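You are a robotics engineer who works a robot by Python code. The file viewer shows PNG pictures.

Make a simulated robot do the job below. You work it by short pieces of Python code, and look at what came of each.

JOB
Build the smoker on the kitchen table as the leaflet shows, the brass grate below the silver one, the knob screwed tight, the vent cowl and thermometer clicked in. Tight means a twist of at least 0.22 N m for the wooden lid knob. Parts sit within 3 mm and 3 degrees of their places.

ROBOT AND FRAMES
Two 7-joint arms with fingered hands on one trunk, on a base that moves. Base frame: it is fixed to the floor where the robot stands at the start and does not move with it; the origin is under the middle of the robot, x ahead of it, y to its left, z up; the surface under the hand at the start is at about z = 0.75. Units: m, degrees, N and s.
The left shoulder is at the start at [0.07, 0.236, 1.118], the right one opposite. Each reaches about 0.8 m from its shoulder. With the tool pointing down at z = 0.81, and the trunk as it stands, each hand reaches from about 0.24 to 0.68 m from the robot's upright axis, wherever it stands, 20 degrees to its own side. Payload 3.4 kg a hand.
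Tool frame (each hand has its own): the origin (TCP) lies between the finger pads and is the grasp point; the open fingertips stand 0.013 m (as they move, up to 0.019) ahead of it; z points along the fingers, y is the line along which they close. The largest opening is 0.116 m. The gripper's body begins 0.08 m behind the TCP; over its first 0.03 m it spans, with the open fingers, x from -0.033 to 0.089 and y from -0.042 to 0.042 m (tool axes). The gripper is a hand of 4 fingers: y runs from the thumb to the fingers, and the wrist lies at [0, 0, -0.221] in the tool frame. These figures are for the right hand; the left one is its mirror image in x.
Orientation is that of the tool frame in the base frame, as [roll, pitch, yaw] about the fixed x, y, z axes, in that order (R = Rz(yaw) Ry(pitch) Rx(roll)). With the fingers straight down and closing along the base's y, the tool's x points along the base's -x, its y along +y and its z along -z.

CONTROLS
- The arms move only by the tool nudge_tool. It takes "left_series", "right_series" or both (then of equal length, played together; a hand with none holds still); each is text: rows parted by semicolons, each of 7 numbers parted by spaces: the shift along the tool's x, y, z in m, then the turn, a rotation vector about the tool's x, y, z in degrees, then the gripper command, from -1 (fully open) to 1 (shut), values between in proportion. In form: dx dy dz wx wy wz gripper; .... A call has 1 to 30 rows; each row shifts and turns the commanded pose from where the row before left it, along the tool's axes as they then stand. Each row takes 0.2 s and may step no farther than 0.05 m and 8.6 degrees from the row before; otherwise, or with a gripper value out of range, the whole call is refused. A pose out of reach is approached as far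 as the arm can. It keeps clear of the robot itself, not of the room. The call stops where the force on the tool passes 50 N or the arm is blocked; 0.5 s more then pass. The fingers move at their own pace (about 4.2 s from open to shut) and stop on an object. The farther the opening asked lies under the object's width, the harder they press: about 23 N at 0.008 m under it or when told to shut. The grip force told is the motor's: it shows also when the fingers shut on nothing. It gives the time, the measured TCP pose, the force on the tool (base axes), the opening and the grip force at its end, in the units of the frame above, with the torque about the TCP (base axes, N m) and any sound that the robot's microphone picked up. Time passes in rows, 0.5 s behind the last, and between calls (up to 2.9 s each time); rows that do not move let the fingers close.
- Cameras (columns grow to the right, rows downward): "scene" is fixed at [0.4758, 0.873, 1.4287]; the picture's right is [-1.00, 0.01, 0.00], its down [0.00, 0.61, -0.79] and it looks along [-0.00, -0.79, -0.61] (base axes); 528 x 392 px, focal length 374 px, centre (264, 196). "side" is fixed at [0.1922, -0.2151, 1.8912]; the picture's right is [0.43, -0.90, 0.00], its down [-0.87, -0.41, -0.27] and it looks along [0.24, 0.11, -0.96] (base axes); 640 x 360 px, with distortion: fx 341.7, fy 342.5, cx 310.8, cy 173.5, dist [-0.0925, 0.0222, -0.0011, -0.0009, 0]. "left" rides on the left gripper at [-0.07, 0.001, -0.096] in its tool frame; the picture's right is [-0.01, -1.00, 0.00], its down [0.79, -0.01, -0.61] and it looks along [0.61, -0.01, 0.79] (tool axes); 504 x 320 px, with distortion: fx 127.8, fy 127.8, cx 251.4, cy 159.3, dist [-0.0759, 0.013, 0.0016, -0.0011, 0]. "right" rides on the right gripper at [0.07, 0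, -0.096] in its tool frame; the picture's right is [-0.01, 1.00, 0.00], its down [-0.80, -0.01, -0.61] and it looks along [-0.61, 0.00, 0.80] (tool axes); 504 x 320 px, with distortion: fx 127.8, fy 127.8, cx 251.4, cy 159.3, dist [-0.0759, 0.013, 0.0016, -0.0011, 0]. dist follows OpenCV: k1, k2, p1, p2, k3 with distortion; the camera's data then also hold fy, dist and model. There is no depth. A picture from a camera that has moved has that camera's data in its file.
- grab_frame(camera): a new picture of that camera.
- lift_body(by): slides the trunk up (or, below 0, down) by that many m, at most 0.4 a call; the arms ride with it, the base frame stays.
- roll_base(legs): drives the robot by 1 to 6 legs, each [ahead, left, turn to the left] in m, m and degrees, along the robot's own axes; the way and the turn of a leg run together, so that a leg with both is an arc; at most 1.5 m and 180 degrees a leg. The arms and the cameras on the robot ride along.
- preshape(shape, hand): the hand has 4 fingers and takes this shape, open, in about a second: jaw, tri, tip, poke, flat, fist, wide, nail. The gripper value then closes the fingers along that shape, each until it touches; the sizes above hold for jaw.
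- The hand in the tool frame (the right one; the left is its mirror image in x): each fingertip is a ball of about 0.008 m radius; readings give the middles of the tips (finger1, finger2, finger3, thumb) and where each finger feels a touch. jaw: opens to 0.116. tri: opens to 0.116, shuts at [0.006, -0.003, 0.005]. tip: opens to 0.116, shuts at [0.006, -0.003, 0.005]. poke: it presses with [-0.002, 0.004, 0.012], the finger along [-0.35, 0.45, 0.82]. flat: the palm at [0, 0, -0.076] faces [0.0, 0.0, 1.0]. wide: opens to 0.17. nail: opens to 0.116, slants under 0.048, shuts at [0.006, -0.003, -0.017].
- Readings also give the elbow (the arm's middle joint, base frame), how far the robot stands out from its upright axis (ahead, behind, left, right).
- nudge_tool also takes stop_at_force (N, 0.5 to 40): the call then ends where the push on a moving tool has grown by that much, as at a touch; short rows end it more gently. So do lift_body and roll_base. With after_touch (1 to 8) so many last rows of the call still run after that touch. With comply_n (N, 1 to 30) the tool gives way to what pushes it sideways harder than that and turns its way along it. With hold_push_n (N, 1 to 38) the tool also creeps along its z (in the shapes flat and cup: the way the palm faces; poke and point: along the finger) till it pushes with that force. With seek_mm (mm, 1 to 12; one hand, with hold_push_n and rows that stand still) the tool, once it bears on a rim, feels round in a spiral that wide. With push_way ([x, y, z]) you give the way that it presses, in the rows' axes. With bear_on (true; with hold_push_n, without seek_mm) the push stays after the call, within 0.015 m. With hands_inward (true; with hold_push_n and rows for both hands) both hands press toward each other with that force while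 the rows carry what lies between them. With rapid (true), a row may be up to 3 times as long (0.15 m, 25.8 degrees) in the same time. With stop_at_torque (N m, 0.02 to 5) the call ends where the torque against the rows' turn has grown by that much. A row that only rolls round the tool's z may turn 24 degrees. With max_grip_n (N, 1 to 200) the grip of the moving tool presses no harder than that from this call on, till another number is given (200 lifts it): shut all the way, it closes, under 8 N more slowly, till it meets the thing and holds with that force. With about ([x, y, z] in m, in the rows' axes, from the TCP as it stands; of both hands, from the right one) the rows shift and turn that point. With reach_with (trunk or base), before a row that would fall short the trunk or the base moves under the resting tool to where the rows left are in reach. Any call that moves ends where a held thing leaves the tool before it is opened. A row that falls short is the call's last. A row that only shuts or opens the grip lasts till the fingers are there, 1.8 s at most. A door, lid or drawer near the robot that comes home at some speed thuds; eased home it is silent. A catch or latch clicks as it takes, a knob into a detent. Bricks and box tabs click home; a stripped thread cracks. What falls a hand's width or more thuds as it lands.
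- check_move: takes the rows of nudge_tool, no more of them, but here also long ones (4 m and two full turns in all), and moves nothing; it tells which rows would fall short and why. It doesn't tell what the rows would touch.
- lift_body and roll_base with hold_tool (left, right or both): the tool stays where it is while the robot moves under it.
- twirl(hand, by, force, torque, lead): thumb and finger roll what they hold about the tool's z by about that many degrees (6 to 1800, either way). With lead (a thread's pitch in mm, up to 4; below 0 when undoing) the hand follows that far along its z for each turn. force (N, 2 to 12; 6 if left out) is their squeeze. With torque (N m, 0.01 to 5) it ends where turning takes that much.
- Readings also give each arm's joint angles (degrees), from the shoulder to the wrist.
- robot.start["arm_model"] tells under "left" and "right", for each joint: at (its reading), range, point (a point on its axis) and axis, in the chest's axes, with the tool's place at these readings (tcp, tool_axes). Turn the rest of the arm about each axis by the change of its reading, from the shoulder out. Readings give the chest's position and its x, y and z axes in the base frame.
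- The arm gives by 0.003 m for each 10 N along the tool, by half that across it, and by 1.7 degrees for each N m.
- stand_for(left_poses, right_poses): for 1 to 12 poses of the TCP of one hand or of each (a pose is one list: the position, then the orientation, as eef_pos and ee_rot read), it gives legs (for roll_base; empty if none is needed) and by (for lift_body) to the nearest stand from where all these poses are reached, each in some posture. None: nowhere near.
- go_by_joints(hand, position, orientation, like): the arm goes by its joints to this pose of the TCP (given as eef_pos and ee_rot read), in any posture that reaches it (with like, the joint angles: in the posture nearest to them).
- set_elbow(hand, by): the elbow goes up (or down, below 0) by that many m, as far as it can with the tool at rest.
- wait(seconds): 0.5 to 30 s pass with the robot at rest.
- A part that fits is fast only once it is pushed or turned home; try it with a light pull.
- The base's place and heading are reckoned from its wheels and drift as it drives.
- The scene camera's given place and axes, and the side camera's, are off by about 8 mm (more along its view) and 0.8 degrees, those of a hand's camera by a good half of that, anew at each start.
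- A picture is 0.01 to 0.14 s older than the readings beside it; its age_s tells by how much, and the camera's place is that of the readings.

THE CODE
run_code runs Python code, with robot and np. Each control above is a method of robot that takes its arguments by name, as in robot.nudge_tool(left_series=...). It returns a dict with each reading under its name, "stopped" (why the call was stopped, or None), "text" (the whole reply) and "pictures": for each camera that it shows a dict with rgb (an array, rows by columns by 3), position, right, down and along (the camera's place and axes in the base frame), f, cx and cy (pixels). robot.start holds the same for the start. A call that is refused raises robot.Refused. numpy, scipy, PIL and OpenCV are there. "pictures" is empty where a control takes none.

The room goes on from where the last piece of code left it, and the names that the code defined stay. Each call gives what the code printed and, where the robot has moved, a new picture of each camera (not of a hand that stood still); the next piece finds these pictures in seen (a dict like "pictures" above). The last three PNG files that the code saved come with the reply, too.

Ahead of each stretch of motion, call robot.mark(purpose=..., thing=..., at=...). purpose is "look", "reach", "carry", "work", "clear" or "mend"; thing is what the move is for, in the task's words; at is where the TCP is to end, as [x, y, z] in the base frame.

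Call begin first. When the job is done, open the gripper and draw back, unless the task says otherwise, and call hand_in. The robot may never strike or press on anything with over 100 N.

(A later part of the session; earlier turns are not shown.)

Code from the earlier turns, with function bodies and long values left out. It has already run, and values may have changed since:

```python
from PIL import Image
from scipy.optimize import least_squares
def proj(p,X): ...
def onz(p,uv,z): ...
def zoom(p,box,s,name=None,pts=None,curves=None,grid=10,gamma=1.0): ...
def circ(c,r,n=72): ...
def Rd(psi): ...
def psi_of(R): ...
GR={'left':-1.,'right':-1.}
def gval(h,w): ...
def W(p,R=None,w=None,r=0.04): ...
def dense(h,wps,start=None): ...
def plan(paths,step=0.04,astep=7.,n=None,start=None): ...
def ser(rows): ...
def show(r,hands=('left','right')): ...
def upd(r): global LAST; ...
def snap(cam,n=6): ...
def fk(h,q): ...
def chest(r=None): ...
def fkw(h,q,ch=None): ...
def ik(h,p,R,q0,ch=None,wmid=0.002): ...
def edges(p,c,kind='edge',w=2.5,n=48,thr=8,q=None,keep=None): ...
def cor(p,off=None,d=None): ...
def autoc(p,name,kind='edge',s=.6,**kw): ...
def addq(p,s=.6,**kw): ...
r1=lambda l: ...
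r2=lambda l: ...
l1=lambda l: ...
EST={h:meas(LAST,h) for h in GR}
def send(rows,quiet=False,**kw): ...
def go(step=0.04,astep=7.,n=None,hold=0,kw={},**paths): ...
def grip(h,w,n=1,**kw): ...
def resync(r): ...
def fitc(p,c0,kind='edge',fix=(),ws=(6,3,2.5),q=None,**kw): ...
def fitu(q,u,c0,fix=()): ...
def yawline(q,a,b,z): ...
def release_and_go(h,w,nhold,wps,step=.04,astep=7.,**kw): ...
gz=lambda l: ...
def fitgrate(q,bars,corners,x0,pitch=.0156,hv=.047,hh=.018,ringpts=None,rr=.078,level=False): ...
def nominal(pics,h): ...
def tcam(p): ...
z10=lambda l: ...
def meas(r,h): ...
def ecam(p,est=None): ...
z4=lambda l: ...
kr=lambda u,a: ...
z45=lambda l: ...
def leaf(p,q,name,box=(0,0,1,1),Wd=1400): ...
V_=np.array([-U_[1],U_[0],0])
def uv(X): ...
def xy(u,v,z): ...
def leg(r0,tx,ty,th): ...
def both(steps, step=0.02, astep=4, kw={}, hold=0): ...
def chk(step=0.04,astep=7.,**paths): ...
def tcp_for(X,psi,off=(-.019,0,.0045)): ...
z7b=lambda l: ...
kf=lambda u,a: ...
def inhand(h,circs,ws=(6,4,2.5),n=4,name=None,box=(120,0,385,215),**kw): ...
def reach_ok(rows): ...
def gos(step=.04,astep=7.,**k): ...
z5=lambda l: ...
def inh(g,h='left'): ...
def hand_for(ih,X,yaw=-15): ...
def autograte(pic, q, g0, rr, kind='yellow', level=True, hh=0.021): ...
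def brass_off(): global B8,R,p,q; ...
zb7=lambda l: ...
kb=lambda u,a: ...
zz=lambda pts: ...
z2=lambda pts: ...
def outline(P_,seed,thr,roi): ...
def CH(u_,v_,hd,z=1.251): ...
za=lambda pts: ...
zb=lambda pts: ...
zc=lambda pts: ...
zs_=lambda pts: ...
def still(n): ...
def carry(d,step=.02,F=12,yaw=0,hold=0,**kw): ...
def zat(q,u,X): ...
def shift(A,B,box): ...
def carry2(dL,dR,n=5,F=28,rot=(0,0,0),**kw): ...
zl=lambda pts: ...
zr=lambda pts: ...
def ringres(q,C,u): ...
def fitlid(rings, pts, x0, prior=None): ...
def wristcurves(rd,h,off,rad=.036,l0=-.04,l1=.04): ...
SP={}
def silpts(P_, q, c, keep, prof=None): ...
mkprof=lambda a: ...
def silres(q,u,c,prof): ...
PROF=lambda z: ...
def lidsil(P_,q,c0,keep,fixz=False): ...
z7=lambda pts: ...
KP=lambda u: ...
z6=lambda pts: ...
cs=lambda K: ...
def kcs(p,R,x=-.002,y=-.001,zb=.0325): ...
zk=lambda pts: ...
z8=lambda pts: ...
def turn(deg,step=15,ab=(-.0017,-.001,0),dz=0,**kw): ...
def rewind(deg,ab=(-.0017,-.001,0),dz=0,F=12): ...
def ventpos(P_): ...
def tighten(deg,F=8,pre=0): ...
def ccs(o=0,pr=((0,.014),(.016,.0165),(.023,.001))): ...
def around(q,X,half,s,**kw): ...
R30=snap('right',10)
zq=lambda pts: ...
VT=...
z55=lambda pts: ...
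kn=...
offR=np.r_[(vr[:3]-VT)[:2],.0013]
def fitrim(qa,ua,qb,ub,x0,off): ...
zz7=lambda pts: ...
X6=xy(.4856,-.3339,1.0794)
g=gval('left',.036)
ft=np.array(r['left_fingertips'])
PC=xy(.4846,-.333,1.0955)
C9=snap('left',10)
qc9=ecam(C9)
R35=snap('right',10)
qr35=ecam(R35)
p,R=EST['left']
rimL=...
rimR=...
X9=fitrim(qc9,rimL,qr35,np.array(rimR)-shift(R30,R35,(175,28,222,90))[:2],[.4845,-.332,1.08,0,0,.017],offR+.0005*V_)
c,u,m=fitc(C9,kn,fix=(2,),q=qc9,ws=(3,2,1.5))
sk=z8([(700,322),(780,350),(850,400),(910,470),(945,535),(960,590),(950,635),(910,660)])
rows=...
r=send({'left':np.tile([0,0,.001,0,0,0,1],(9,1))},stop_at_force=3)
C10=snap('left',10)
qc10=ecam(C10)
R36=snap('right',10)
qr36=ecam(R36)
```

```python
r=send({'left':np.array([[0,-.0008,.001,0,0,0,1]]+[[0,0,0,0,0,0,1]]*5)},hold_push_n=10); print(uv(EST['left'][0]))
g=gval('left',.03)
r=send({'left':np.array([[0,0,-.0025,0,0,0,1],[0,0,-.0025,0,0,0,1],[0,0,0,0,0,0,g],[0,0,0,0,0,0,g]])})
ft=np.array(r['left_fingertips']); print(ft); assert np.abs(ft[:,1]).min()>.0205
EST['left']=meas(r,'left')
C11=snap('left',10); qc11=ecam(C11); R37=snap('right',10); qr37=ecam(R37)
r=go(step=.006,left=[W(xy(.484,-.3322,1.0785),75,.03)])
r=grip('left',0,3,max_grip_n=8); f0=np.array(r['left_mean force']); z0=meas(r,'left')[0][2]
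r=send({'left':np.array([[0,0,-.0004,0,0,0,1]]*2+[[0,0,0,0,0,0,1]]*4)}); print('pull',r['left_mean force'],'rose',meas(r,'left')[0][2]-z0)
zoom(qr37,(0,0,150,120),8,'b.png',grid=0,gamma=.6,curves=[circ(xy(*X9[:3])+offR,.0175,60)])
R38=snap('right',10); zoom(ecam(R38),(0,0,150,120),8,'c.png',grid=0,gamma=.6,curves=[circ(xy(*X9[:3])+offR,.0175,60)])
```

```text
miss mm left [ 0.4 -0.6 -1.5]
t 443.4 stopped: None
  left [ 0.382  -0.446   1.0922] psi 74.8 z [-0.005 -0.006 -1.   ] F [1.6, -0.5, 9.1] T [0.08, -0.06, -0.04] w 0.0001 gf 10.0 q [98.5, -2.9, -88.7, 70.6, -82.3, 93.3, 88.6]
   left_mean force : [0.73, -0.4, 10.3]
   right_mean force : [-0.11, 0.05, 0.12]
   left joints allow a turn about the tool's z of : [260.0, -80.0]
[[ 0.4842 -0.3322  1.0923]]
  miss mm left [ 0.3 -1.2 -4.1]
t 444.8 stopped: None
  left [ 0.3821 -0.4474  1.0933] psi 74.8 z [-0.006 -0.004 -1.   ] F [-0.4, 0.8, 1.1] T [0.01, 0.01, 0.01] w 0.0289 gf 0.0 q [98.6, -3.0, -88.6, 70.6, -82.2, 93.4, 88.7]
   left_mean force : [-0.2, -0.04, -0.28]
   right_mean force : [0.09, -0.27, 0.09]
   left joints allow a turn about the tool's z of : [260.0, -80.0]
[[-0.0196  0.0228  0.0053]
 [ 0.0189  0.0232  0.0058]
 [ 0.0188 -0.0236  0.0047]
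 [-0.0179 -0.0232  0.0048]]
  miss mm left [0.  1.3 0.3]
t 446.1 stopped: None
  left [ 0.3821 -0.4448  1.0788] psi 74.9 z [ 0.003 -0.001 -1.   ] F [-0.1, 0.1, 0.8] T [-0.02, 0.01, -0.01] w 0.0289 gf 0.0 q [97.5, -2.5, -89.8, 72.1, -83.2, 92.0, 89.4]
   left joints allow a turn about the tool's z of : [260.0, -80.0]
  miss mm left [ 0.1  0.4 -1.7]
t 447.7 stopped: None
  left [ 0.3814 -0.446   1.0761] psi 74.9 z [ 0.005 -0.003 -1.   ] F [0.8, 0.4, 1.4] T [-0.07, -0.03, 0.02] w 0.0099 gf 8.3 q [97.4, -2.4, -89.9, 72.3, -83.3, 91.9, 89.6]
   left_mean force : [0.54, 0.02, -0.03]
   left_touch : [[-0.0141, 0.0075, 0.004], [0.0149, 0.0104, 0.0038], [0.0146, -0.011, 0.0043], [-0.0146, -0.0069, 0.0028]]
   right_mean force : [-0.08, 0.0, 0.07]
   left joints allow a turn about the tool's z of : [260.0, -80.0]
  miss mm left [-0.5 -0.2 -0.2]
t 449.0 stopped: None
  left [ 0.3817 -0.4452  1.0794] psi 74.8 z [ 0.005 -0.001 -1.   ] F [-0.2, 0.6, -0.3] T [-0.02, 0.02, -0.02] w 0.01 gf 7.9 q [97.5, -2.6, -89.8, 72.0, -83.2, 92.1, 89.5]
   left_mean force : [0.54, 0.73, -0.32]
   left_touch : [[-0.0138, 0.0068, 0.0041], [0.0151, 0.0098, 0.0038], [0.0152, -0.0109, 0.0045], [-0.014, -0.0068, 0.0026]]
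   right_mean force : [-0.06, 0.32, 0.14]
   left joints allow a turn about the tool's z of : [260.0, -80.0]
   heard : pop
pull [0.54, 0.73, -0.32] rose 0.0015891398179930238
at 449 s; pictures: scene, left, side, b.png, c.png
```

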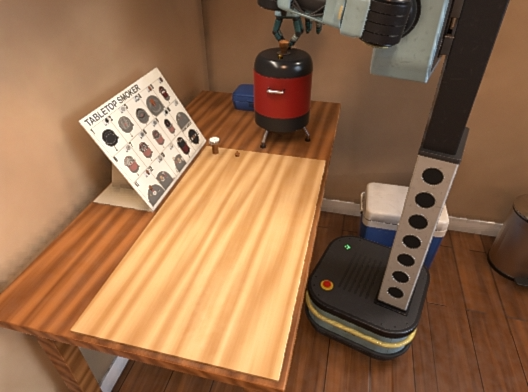

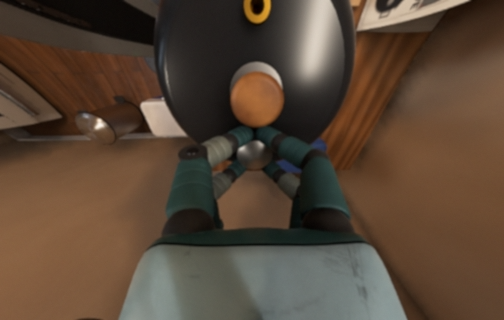

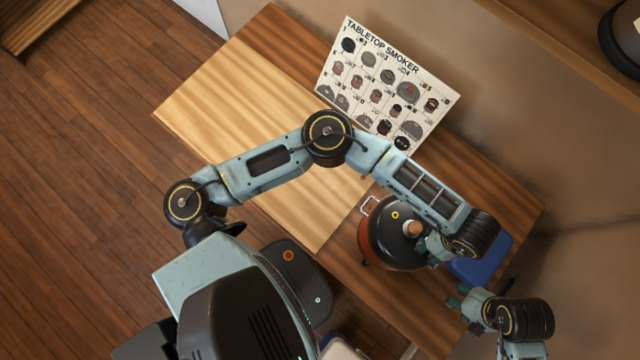

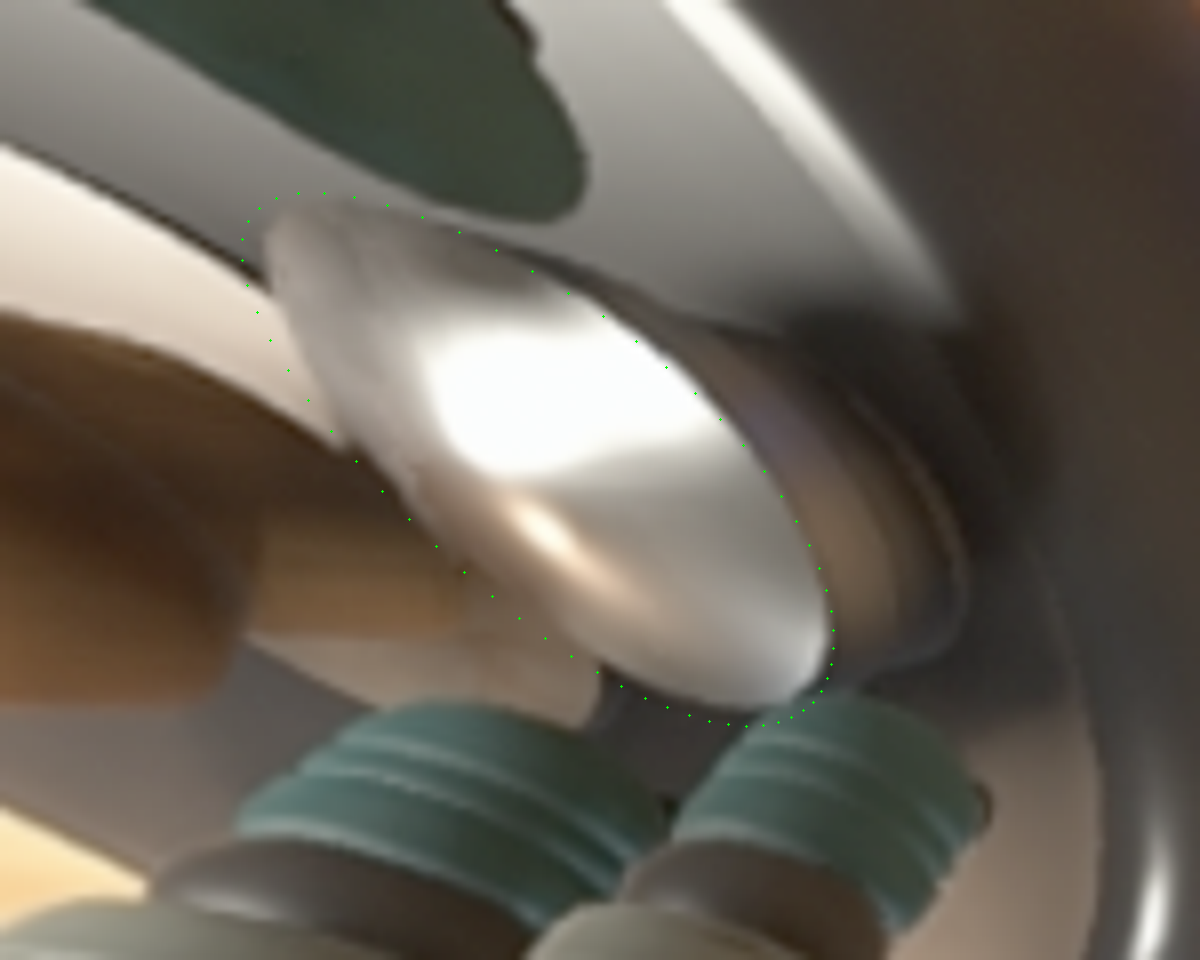

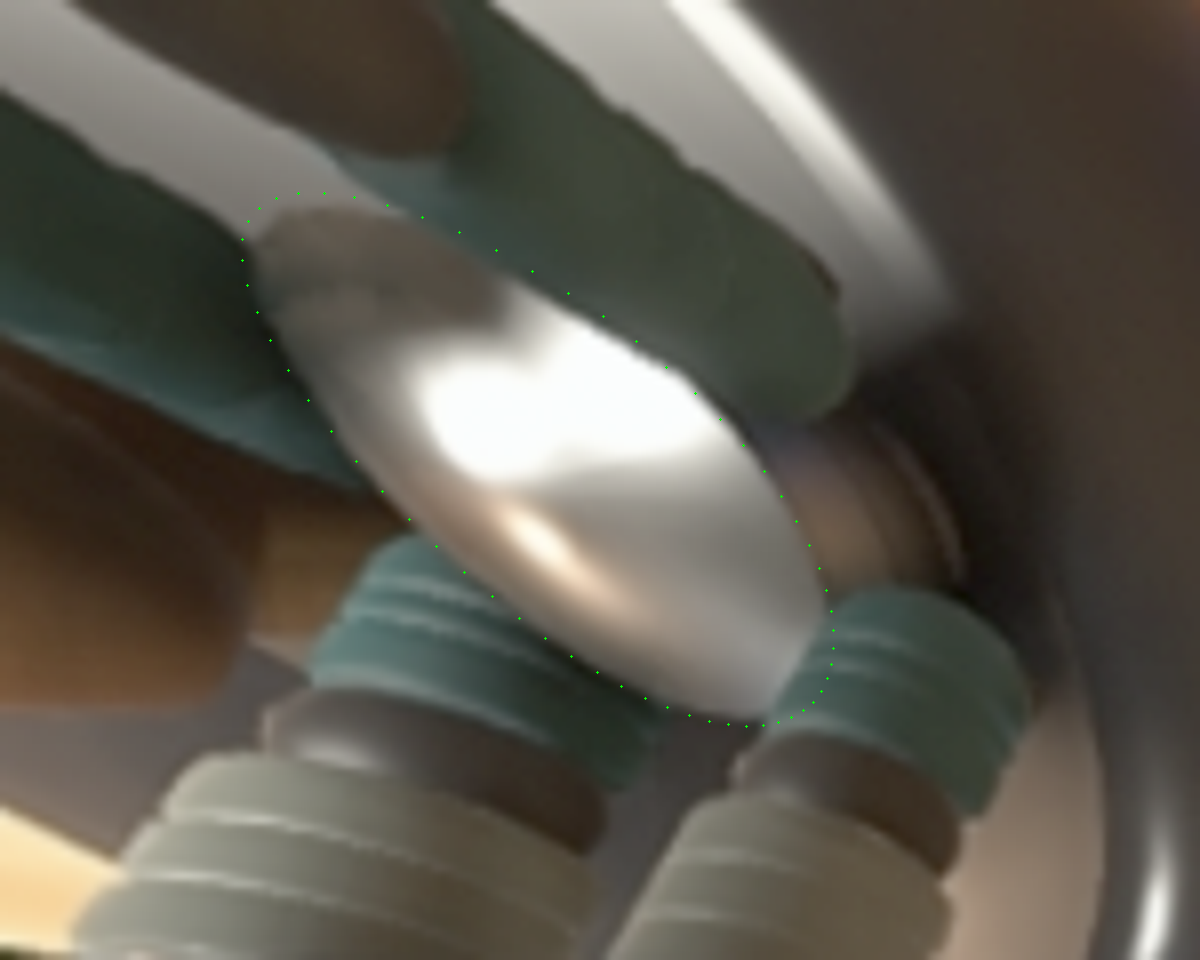

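```python
print([l for l in r['text'].split('\n') if 'heard' in l])
r=send({'left':np.tile([0,0,0,0,0,0,1.],(7,1))},hold_push_n=7,max_grip_n=10); print(uv(EST['left'][0]),r['left_fingertips'])
R39=snap('right',10); zoom(ecam(R39),(0,0,150,120),8,'c.png',grid=0,gamma=.6,curves=[circ(xy(*X9[:3])+offR,.0175,60)])
```

```text
['heard: pop']
  miss mm left [-0.4  1.  -2.3]
t 450.6 stopped: None
  left [ 0.381  -0.4443  1.0766] psi 74.8 z [ 0.006 -0.005 -1.   ] F [2.1, 2.1, 6.7] T [-0.09, -0.02, -0.02] w 0.01 gf 10.3 q [97.3, -2.6, -90.0, 72.0, -83.5, 91.7, 89.5]
   left_mean force : [1.6, 0.86, 4.78]
   left_touch : [[-0.0135, 0.0057, 0.0035], [0.0154, 0.0101, 0.0037], [0.0153, -0.0109, 0.0045], [-0.0142, -0.0062, 0.0029]]
   right_mean force : [0.01, 0.07, 0.03]
   left joints allow a turn about the tool's z of : [260.0, -80.0]
   heard : snap
[[ 0.4831 -0.3308  1.0764]] [[-0.0187, 0.0097, 0.0025], [0.019, 0.0138, 0.0032], [0.0185, -0.0148, 0.0035], [-0.0195, -0.0091, 0.0034]]
at 451 s; pictures: scene, side, c.png
```

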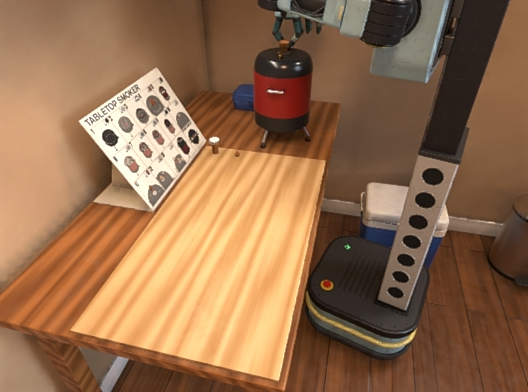

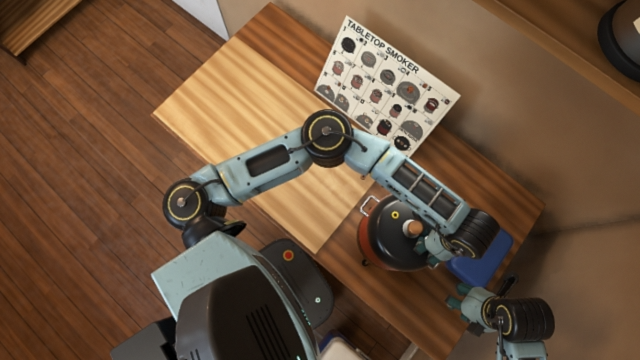

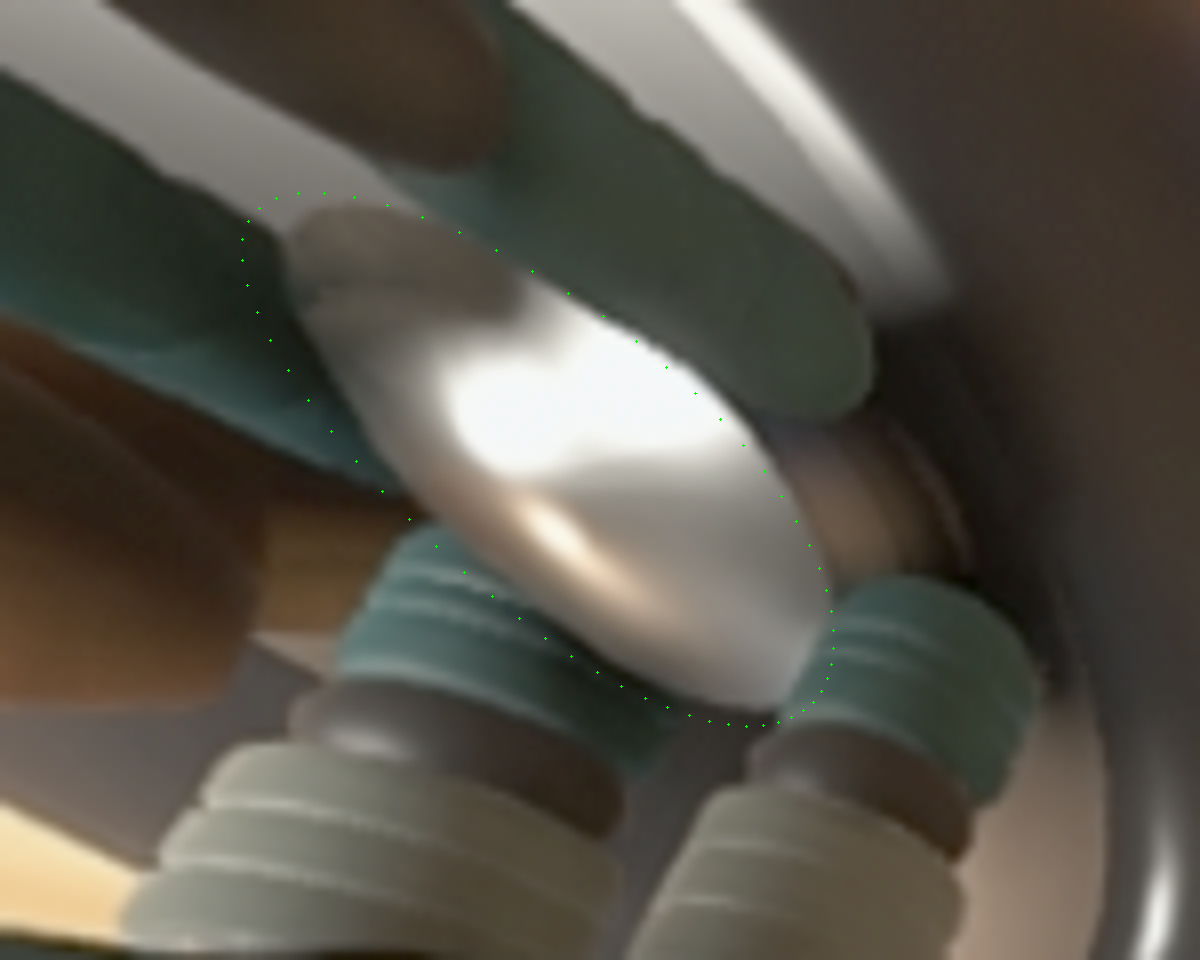

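```python
def stepz(dz,n=3,dx=0,dy=0):
    r=upd(robot.nudge_tool(left_series=ser(np.array([[dx,dy,-dz,0,0,0,GR['left']]]+[[0,0,0,0,0,0,GR['left']]]*n)))); EST['left']=meas(r,'left')
    print('z %.4f'%EST['left'][0][2],'mean F',r['left_mean force'],'F',r['left_ft_force'],'T',r['left_ft_torque'],r.get('heard'),r['stopped']); return r
r=stepz(.0018,dx=-.0003,dy=-.0002)
for i in range(3):
    fz=r['left_mean force'][2]
    if r.get('heard') or fz<-.85: break
    r=stepz(float(np.clip((fz+1.1)*.00028,.00015,.0006)))
```

```text
z 1.0766 mean F [-0.34, 2.09, 2.1] F [-0.2, 2.7, 1.1] T [-0.08, 0.02, -0.05] None None
z 1.0766 mean F [0.77, 2.43, 1.93] F [0.0, 2.9, 1.7] T [-0.05, 0.0, 0.0] None None
z 1.0775 mean F [1.5, 3.04, -0.14] F [1.9, 2.0, 0.2] T [-0.04, -0.02, -0.01] None None
z 1.0775 mean F [1.37, 2.46, -0.02] F [1.2, 1.4, 0.1] T [-0.09, 0.01, 0.05] None None
at 454 s; pictures: scene, side
```

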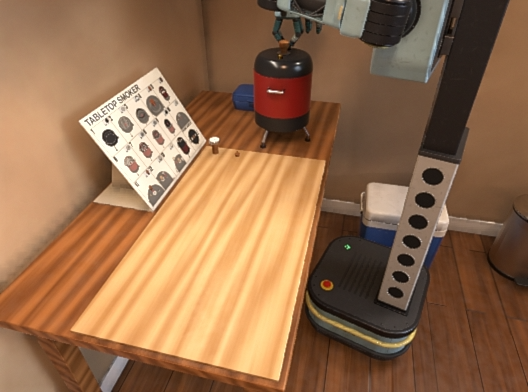

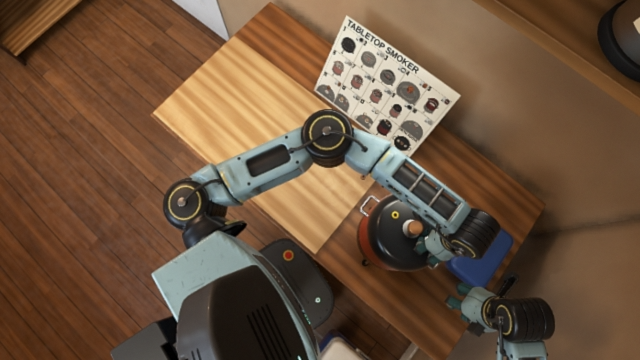

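```python
import inspect
robot.mark(purpose='clear',thing='vent cowl',at=list(EST['left'][0]+[0,0,.06]))
r=grip('left',.036,3)
print(r['left_fingertips'],r.get('left_touch'),r.get('heard'))
pl=snap('left'); pr=snap('right'); ps=snap('side')
a=zoom(ecam(pl),(150,90,350,290),4,'a.png',grid=20)
b=zoom(ecam(pr),(0,60,160,260),4,'b.png',grid=20)
```

```text
miss mm left [ 0.4 -0.9 -0.9]
t 455.6 stopped: None
  left [ 0.3811 -0.4452  1.0762] psi 74.8 z [ 0.005 -0.001 -1.   ] F [0.4, -0.3, -0.4] T [0.0, -0.01, 0.01] w 0.0372 gf 0.1 q [97.3, -2.7, -89.9, 72.0, -83.4, 91.9, 89.5]
   left_mean force : [0.68, 0.72, -0.2]
   right_mean force : [0.02, 0.12, -0.07]
   left joints allow a turn about the tool's z of : [260.0, -80.0]
[[-0.0192, 0.0258, 0.0041], [0.0191, 0.0266, 0.0045], [0.0194, -0.0262, 0.004], [-0.0175, -0.0259, 0.0045]] None None
at 456 s; pictures: scene, left, side, a.png, b.png
```

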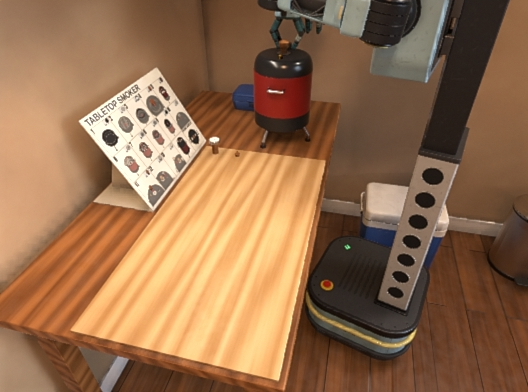

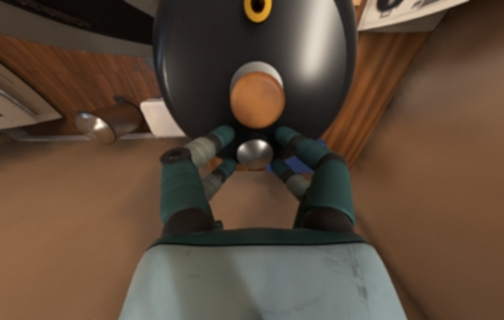

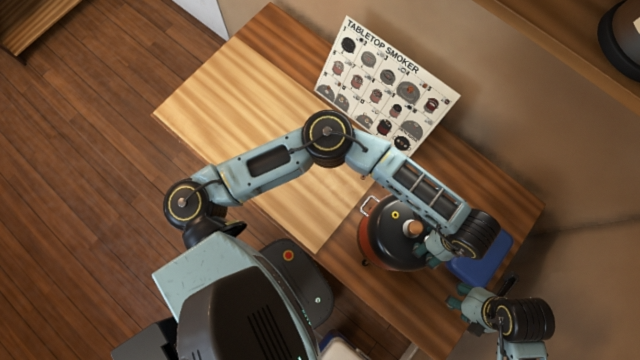

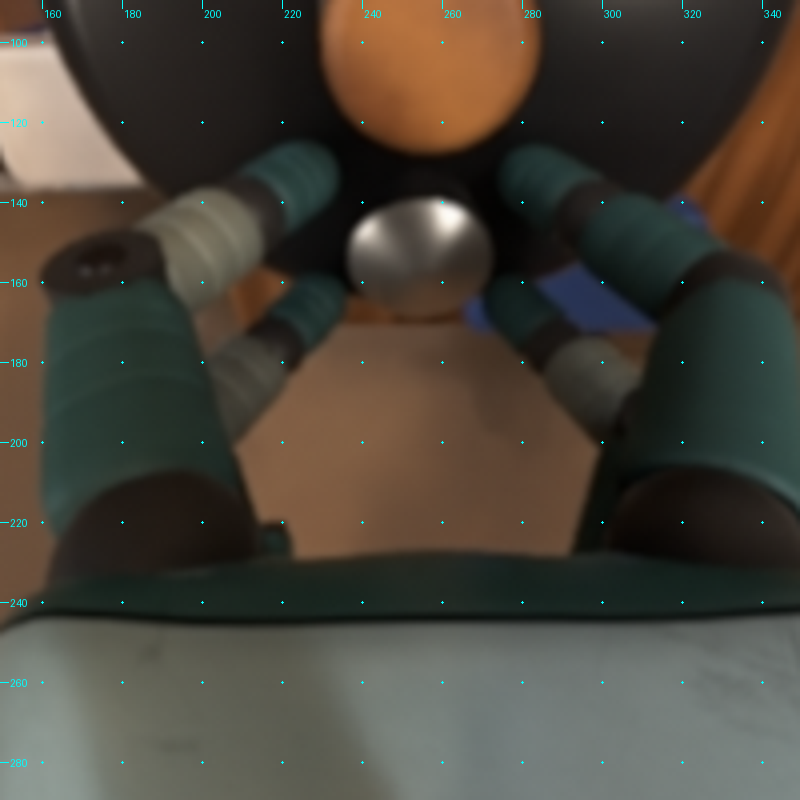

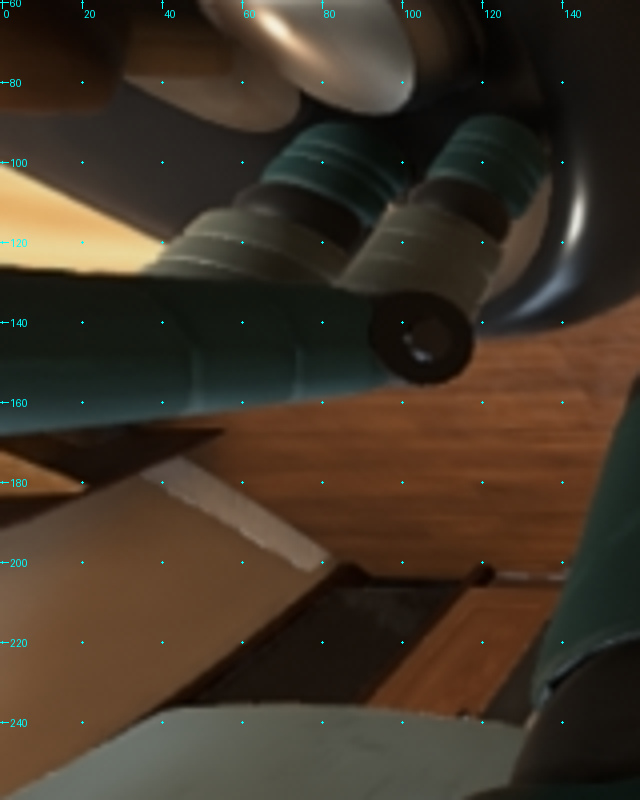

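```python
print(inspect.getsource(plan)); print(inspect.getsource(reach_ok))
p0=EST['left'][0].copy()
TH=xy(.6795,-.097,.81)
for ps_ in (165,150,75):
    path=[W(p0+[0,0,.06],75,.036,r=.02),W(xy(.64,-.14,1.13),(75+ps_)/2+ (ps_-75)*.2,.032,r=.06),W(TH+[0,0,.16],ps_,.03,r=.04),W(TH+[0,0,-.003],ps_,.03)]
    rows=plan({'left':path},.04,7.,start=EST)
    print(ps_,len(rows['left']))
    print(robot.check_move(left_series=ser(rows['left']))['text'])
print(SP['dial'])
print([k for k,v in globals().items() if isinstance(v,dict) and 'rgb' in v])
```

```text
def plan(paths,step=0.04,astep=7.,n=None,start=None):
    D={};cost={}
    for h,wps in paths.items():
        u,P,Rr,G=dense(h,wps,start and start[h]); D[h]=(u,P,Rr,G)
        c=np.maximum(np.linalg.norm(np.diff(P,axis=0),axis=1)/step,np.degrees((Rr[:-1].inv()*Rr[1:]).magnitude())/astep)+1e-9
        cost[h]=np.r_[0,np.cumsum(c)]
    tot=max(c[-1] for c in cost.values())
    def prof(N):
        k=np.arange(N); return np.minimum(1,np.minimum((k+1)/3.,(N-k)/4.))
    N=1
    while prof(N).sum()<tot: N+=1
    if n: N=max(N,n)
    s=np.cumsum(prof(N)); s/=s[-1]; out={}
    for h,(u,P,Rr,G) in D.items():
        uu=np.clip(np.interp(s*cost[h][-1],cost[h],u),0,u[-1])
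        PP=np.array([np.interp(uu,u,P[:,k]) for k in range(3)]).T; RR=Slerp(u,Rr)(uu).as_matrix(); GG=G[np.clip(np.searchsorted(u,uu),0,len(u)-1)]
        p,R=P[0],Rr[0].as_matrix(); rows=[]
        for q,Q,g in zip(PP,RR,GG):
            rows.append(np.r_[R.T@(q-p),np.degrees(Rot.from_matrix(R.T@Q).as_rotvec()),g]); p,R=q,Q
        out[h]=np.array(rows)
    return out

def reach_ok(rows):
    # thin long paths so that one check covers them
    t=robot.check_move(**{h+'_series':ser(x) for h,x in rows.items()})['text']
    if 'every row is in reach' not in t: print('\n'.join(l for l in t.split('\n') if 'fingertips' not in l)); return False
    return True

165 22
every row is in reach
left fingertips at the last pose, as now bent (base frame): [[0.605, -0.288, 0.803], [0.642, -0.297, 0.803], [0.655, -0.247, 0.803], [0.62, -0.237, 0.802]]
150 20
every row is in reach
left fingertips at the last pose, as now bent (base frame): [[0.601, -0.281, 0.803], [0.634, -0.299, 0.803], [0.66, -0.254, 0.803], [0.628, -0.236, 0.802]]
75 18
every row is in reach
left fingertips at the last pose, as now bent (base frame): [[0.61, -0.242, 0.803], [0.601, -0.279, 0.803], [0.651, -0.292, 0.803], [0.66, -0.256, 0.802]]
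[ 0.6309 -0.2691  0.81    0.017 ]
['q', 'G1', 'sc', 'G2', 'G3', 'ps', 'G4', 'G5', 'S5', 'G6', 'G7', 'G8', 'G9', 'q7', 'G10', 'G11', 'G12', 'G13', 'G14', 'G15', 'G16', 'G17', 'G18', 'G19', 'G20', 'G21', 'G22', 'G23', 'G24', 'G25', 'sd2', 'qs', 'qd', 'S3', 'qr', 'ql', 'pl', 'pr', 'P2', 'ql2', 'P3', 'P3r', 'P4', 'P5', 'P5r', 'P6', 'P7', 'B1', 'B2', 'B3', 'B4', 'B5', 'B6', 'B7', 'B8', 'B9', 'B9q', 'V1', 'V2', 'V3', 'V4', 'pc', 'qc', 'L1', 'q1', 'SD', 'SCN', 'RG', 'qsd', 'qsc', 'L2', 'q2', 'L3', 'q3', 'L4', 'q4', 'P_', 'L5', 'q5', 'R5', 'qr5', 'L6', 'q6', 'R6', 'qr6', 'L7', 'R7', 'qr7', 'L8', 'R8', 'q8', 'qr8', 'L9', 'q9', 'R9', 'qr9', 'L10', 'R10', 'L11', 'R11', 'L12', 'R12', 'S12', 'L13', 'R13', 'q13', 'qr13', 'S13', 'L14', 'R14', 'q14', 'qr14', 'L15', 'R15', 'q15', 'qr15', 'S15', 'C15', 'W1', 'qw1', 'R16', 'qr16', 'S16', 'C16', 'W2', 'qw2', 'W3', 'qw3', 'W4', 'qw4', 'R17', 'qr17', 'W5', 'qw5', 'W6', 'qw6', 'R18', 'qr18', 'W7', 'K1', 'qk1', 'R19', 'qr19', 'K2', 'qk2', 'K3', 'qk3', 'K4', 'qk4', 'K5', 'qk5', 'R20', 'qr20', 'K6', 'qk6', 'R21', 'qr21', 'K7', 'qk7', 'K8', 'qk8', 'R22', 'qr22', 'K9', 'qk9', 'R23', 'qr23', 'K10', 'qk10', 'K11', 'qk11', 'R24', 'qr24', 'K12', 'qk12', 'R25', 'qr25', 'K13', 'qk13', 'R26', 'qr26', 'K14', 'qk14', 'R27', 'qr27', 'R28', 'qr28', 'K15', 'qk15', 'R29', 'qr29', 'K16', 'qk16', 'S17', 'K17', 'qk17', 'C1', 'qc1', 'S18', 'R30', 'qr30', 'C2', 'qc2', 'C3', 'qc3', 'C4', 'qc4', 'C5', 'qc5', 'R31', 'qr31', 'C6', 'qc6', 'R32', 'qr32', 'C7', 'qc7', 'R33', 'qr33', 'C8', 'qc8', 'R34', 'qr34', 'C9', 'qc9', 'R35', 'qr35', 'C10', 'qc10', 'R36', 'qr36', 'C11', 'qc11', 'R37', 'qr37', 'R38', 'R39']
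at 456 s; pictures: scene, side
```

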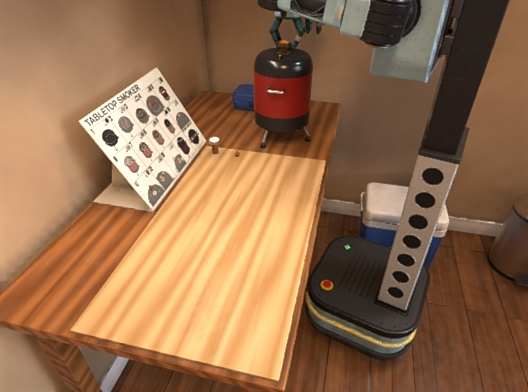

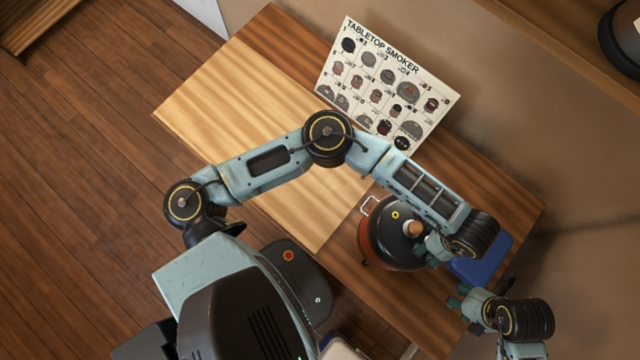

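```python
robot.mark(purpose='reach',thing='thermometer',at=list(TH+[0,0,.04]))
r=gos(left=[W(p0+[0,0,.065],75,.036,r=.02),W(xy(.645,-.135,1.13),138,.032,r=.06),W(TH+[0,0,.17],165,.03,r=.04),W(TH+[0,0,.04],165,.03)])
print(r.get('heard'))
T1=snap('left'); qt1=ecam(T1); S19=snap('side')
zoom(qt1,(170,50,340,200),5,'a.png',curves=[circ(TH,.017,36)],grid=20)
zoom(cor(S19),(355,185,455,280),9,'b.png',grid=20)
```

```text
miss mm left [-1.2  1.3  0.2]
t 461.2 stopped: None
  left [ 0.6302 -0.2668  0.85  ] psi 165.0 z [-0.001  0.002 -1.   ] F [0.3, -0.6, 0.5] T [-0.01, 0.0, -0.02] w 0.0296 gf 0.1 q [75.1, 23.4, -99.3, 55.0, -92.8, 69.8, 138.2]
   left joints allow a turn about the tool's z of : [310.0, -30.0]
None
at 461 s; pictures: scene, left, side, a.png, b.png
```

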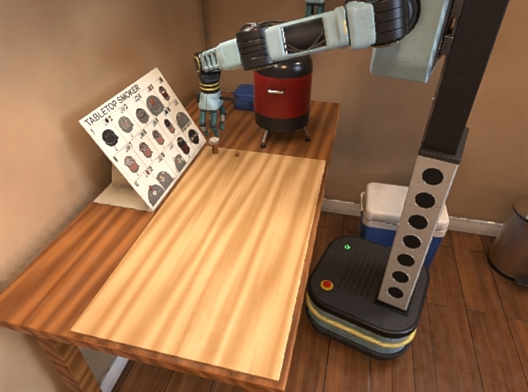

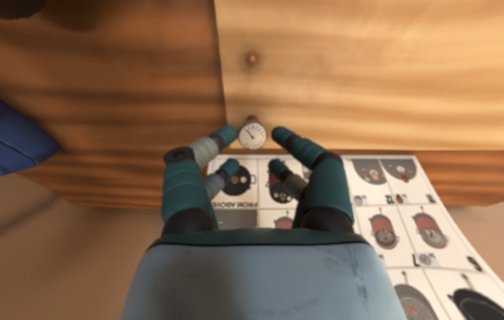

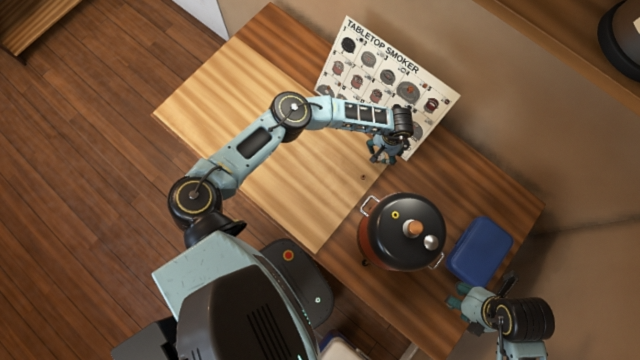

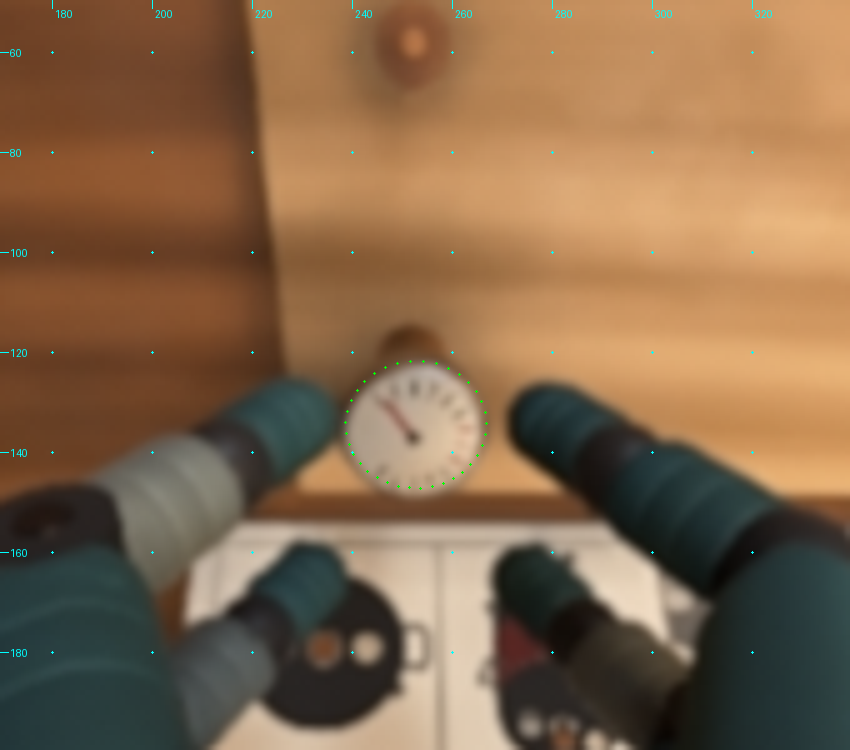

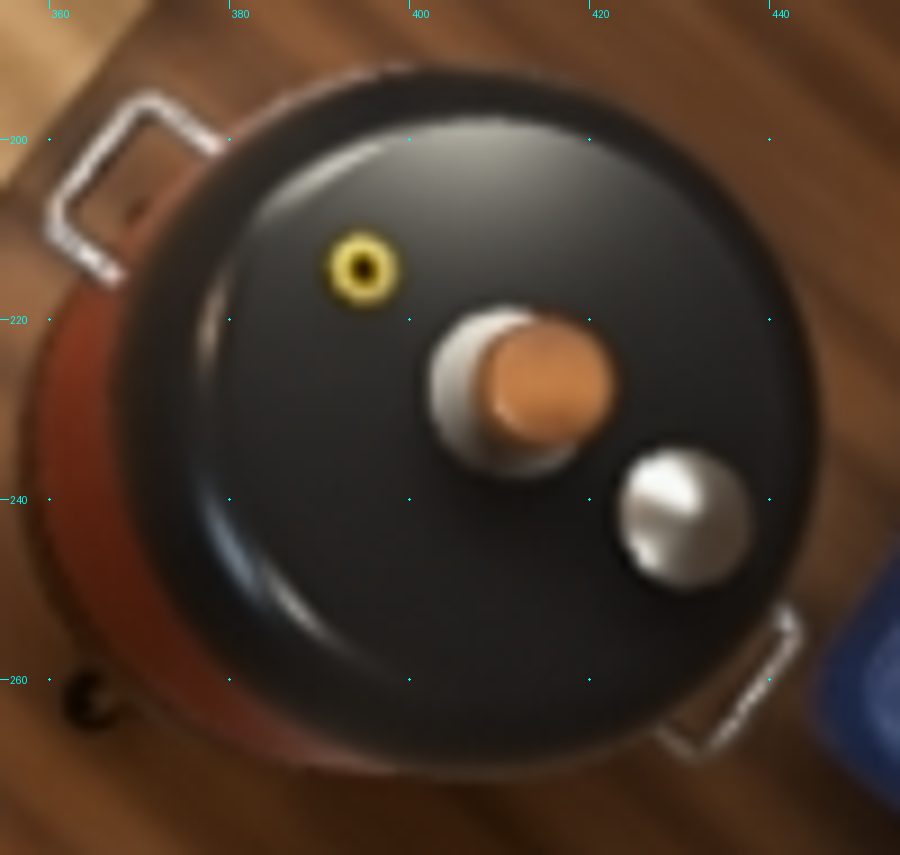

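```python
c,u,e=fitc(T1,[*TH,.017],fix=(2,),q=qt1,ws=(3,2.5,2)); print(c,uv(c[:3]),e)
c2,u,e=fitc(T1,[*TH,.017],fix=(3,),q=qt1,ws=(3,2.5,2)); print(c2,uv(c2[:3]),e)
ims=[]
for nm in ['qc1','qc2','qc3','qk1','qk2','qw1','qw2']:
    q=globals()[nm]; x,y=proj(q,TH-[0,0,.02])[0]; d=np.linalg.norm(TH-q['position'])
    print(nm,round(x),round(y),round(d,3),uv(q['position']))
    if 10<x<494 and 10<y<310:
        ims.append(zoom(q,(int(x)-35,int(y)-35,int(x)+35,int(y)+35),7,None,curves=[circ(c[:3],c[3],16),circ(c[:3]-[0,0,.011],c[3],16)],pts=[[c[0],c[1],.7585]],grid=0))
sc_=snap('scene',10)
zoom(cor(sc_),(200,128,232,160),25,'b.png',grid=0)
w=Image.new('RGB',(490*3,490*((len(ims)+2)//3)))
for i,m in enumerate(ims): w.paste(m,(490*(i%3),490*(i//3)))
w.save('a.png')
```

```text
[ 0.6327 -0.2703  0.81    0.0166] [[ 0.6811 -0.0973  0.81  ]] 0.49907866197395956
[ 0.6344 -0.2707  0.8066  0.017 ] [[ 0.6828 -0.0973  0.8066]] 0.4990786309837082
qc1 453 147 0.266 [[ 0.4406 -0.0289  0.906 ]]
qc2 506 164 0.255 [[ 0.4423 -0.03    0.8751]]
qc3 505 163 0.255 [[ 0.4425 -0.0306  0.8758]]
qk1 379 140 0.205 [[ 0.5215 -0.0288  0.9207]]
qk2 400 155 0.189 [[ 0.5226 -0.0281  0.8907]]
qw1 255 50 0.106 [[ 0.669  -0.0948  0.9154]]
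qw2 257 46 0.064 [[ 0.6709 -0.0944  0.8735]]
at 461 s; pictures: b.png, a.png
```

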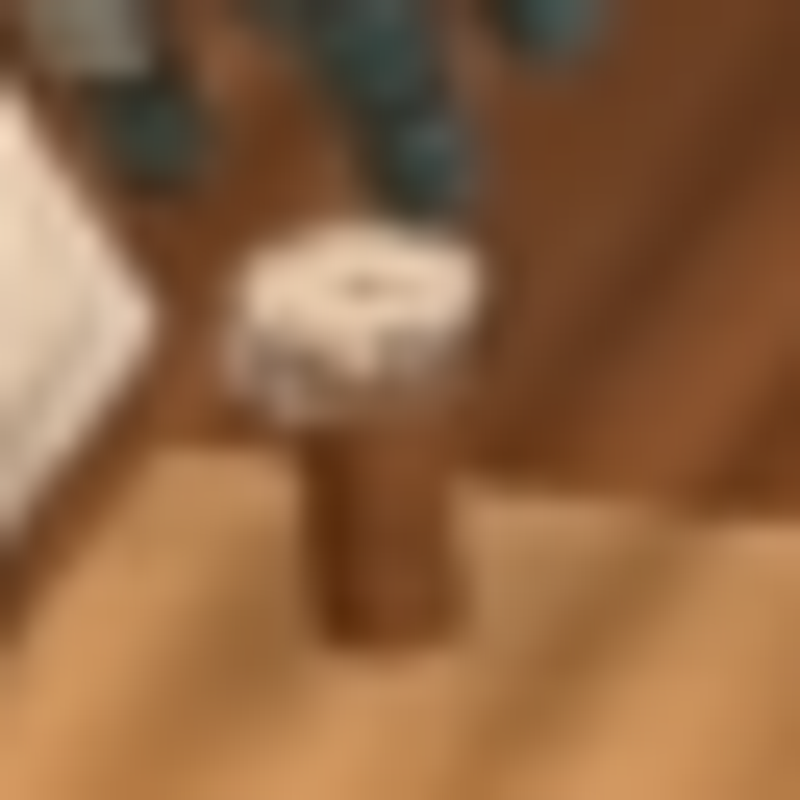

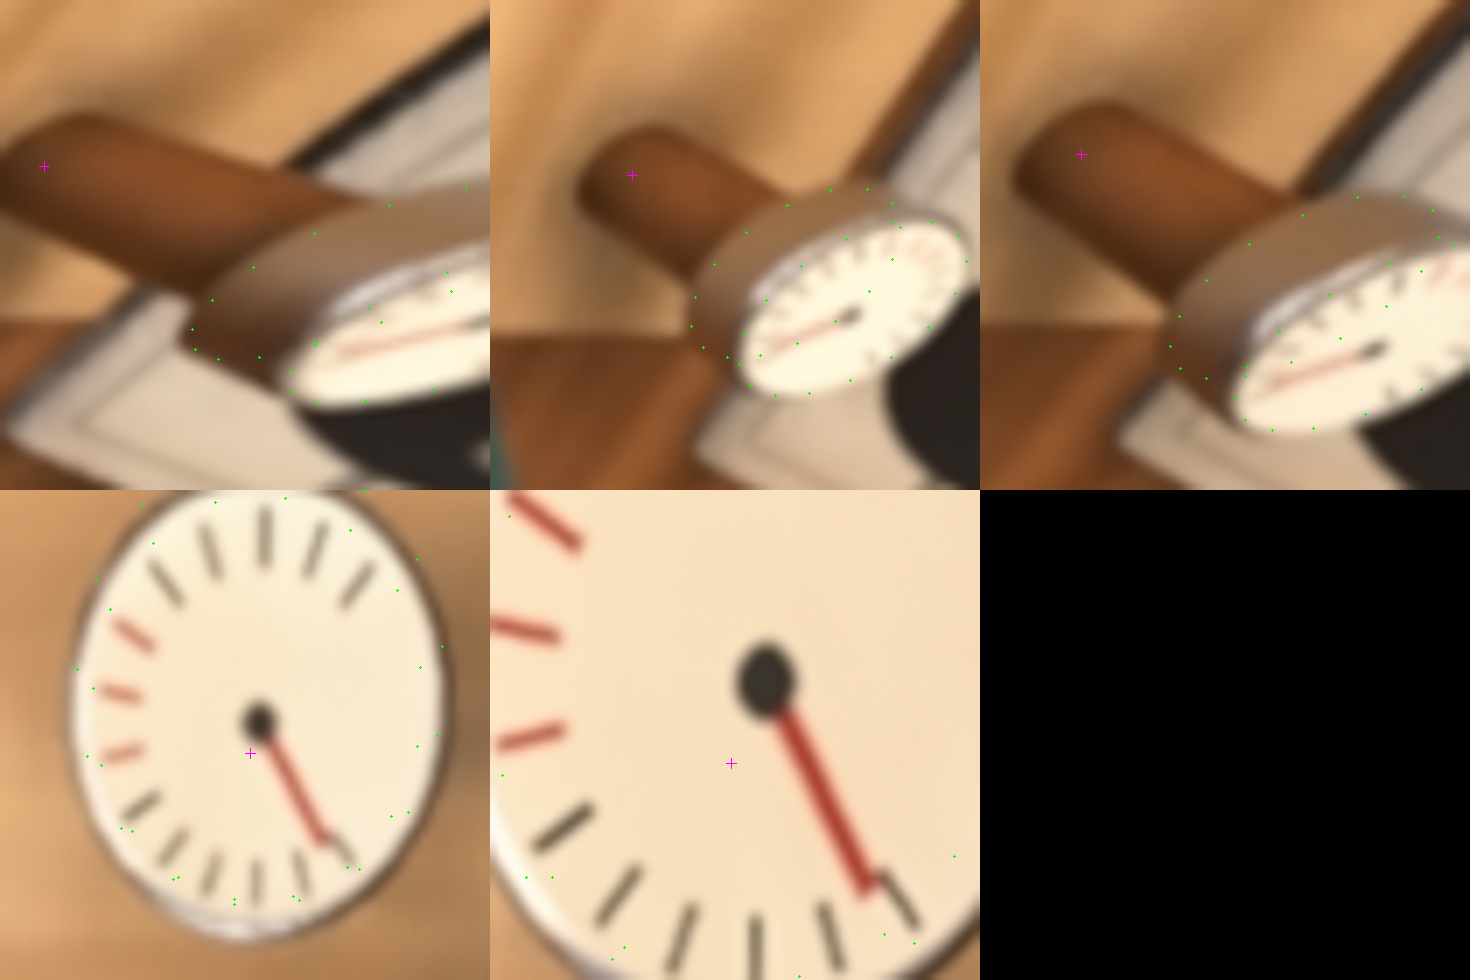

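```python
from scipy import ndimage as ndi
def hub(q,X,rad=5):
    x,y=proj(q,X)[0]; g=q['rgb'][...,0].astype(float); x0,y0=int(round(x)),int(round(y))
    s=ndi.gaussian_filter(g,max(.6,rad/5))[y0-rad:y0+rad+1,x0-rad:x0+rad+1]; j,i=np.unravel_index(s.argmin(),s.shape); x0+=i-rad; y0+=j-rad
    k=max(2,rad*2//3); s=g[y0-k:y0+k+1,x0-k:x0+k+1]; w=np.clip((s.max()+s.min())/2+10-s,0,None); yy,xx=np.mgrid[-k:k+1,-k:k+1]
    return np.array([x0+(w*xx).sum()/w.sum(),y0+(w*yy).sum()/w.sum()])
obs=[(globals()[n],hub(globals()[n],c[:3],rd)) for n,rd in [('qt1',3),('qw1',6),('qw2',10),('qk1',4),('qk2',4),('qc1',4)]]
s=least_squares(lambda X:np.concatenate([(proj(q,X)[0]-h)*((X-q['position'])@q['along']) /127.8*1e3 for q,h in obs]),c[:3],x_scale=.001)
print(s.x,uv(s.x),s.fun.round(1))
for z in (.808,.809,.810,.811,.812): print(z,uv(onz(qt1,[obs[0][1]],z)))
print(uv(EST['left'][0]))
```

```text
[ 0.6316 -0.2701  0.811 ] [[ 0.68   -0.0974  0.811 ]] [ 0.6 -1.   0.2 -0.9 -0.3  0.  -0.5  0.3  0.5 -0.1 -0.1  0.6]
0.808 [[ 0.6827 -0.098   0.808 ]]
0.809 [[ 0.6822 -0.098   0.809 ]]
0.81 [[ 0.6817 -0.098   0.81  ]]
0.811 [[ 0.6811 -0.098   0.811 ]]
0.812 [[ 0.6806 -0.098   0.812 ]]
[[ 0.6789 -0.0966  0.8501]]
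at 461 s; pictures: none, as the robot has not moved
```

```python
TG=xy(.6808,-.0978,.8087)
robot.mark(purpose='reach',thing='thermometer',at=list(TG))
r=go(step=.015,left=[W(TG,165,.028)],hold=1)
print(r.get('left_touch'),r['left_fingertips'],uv(EST['left'][0]))
T2=snap('left'); qt2=ecam(T2)
h2=hub(qt2,s.x,4); print(h2,uv(onz(qt2,[h2],.811)))
zoom(qt2,(190,100,320,210),7,'a.png',curves=[circ([*EST['left'][0][:2],.81],.017,36)],grid=20)
```

```text
miss mm left [ 1.4  0.5 -0. ]
t 462.8 stopped: None
  left [ 0.6341 -0.2697  0.8091] psi 165.0 z [-0.001  0.002 -1.   ] F [0.0, -0.4, -0.4] T [-0.02, 0.0, 0.0] w 0.028 gf 0.0 q [70.3, 17.8, -99.2, 43.9, -92.5, 66.1, 133.1]
   left joints allow a turn about the tool's z of : [300.0, -40.0]
None [[-0.0186, 0.0221, 0.0034], [0.0194, 0.022, 0.005], [0.0196, -0.0222, 0.0045], [-0.0177, -0.022, 0.0053]] [[ 0.6813 -0.0974  0.8087]]
[253.1782 154.6139] [[ 0.6807 -0.0978  0.811 ]]
at 463 s; pictures: scene, left, side, a.png
```

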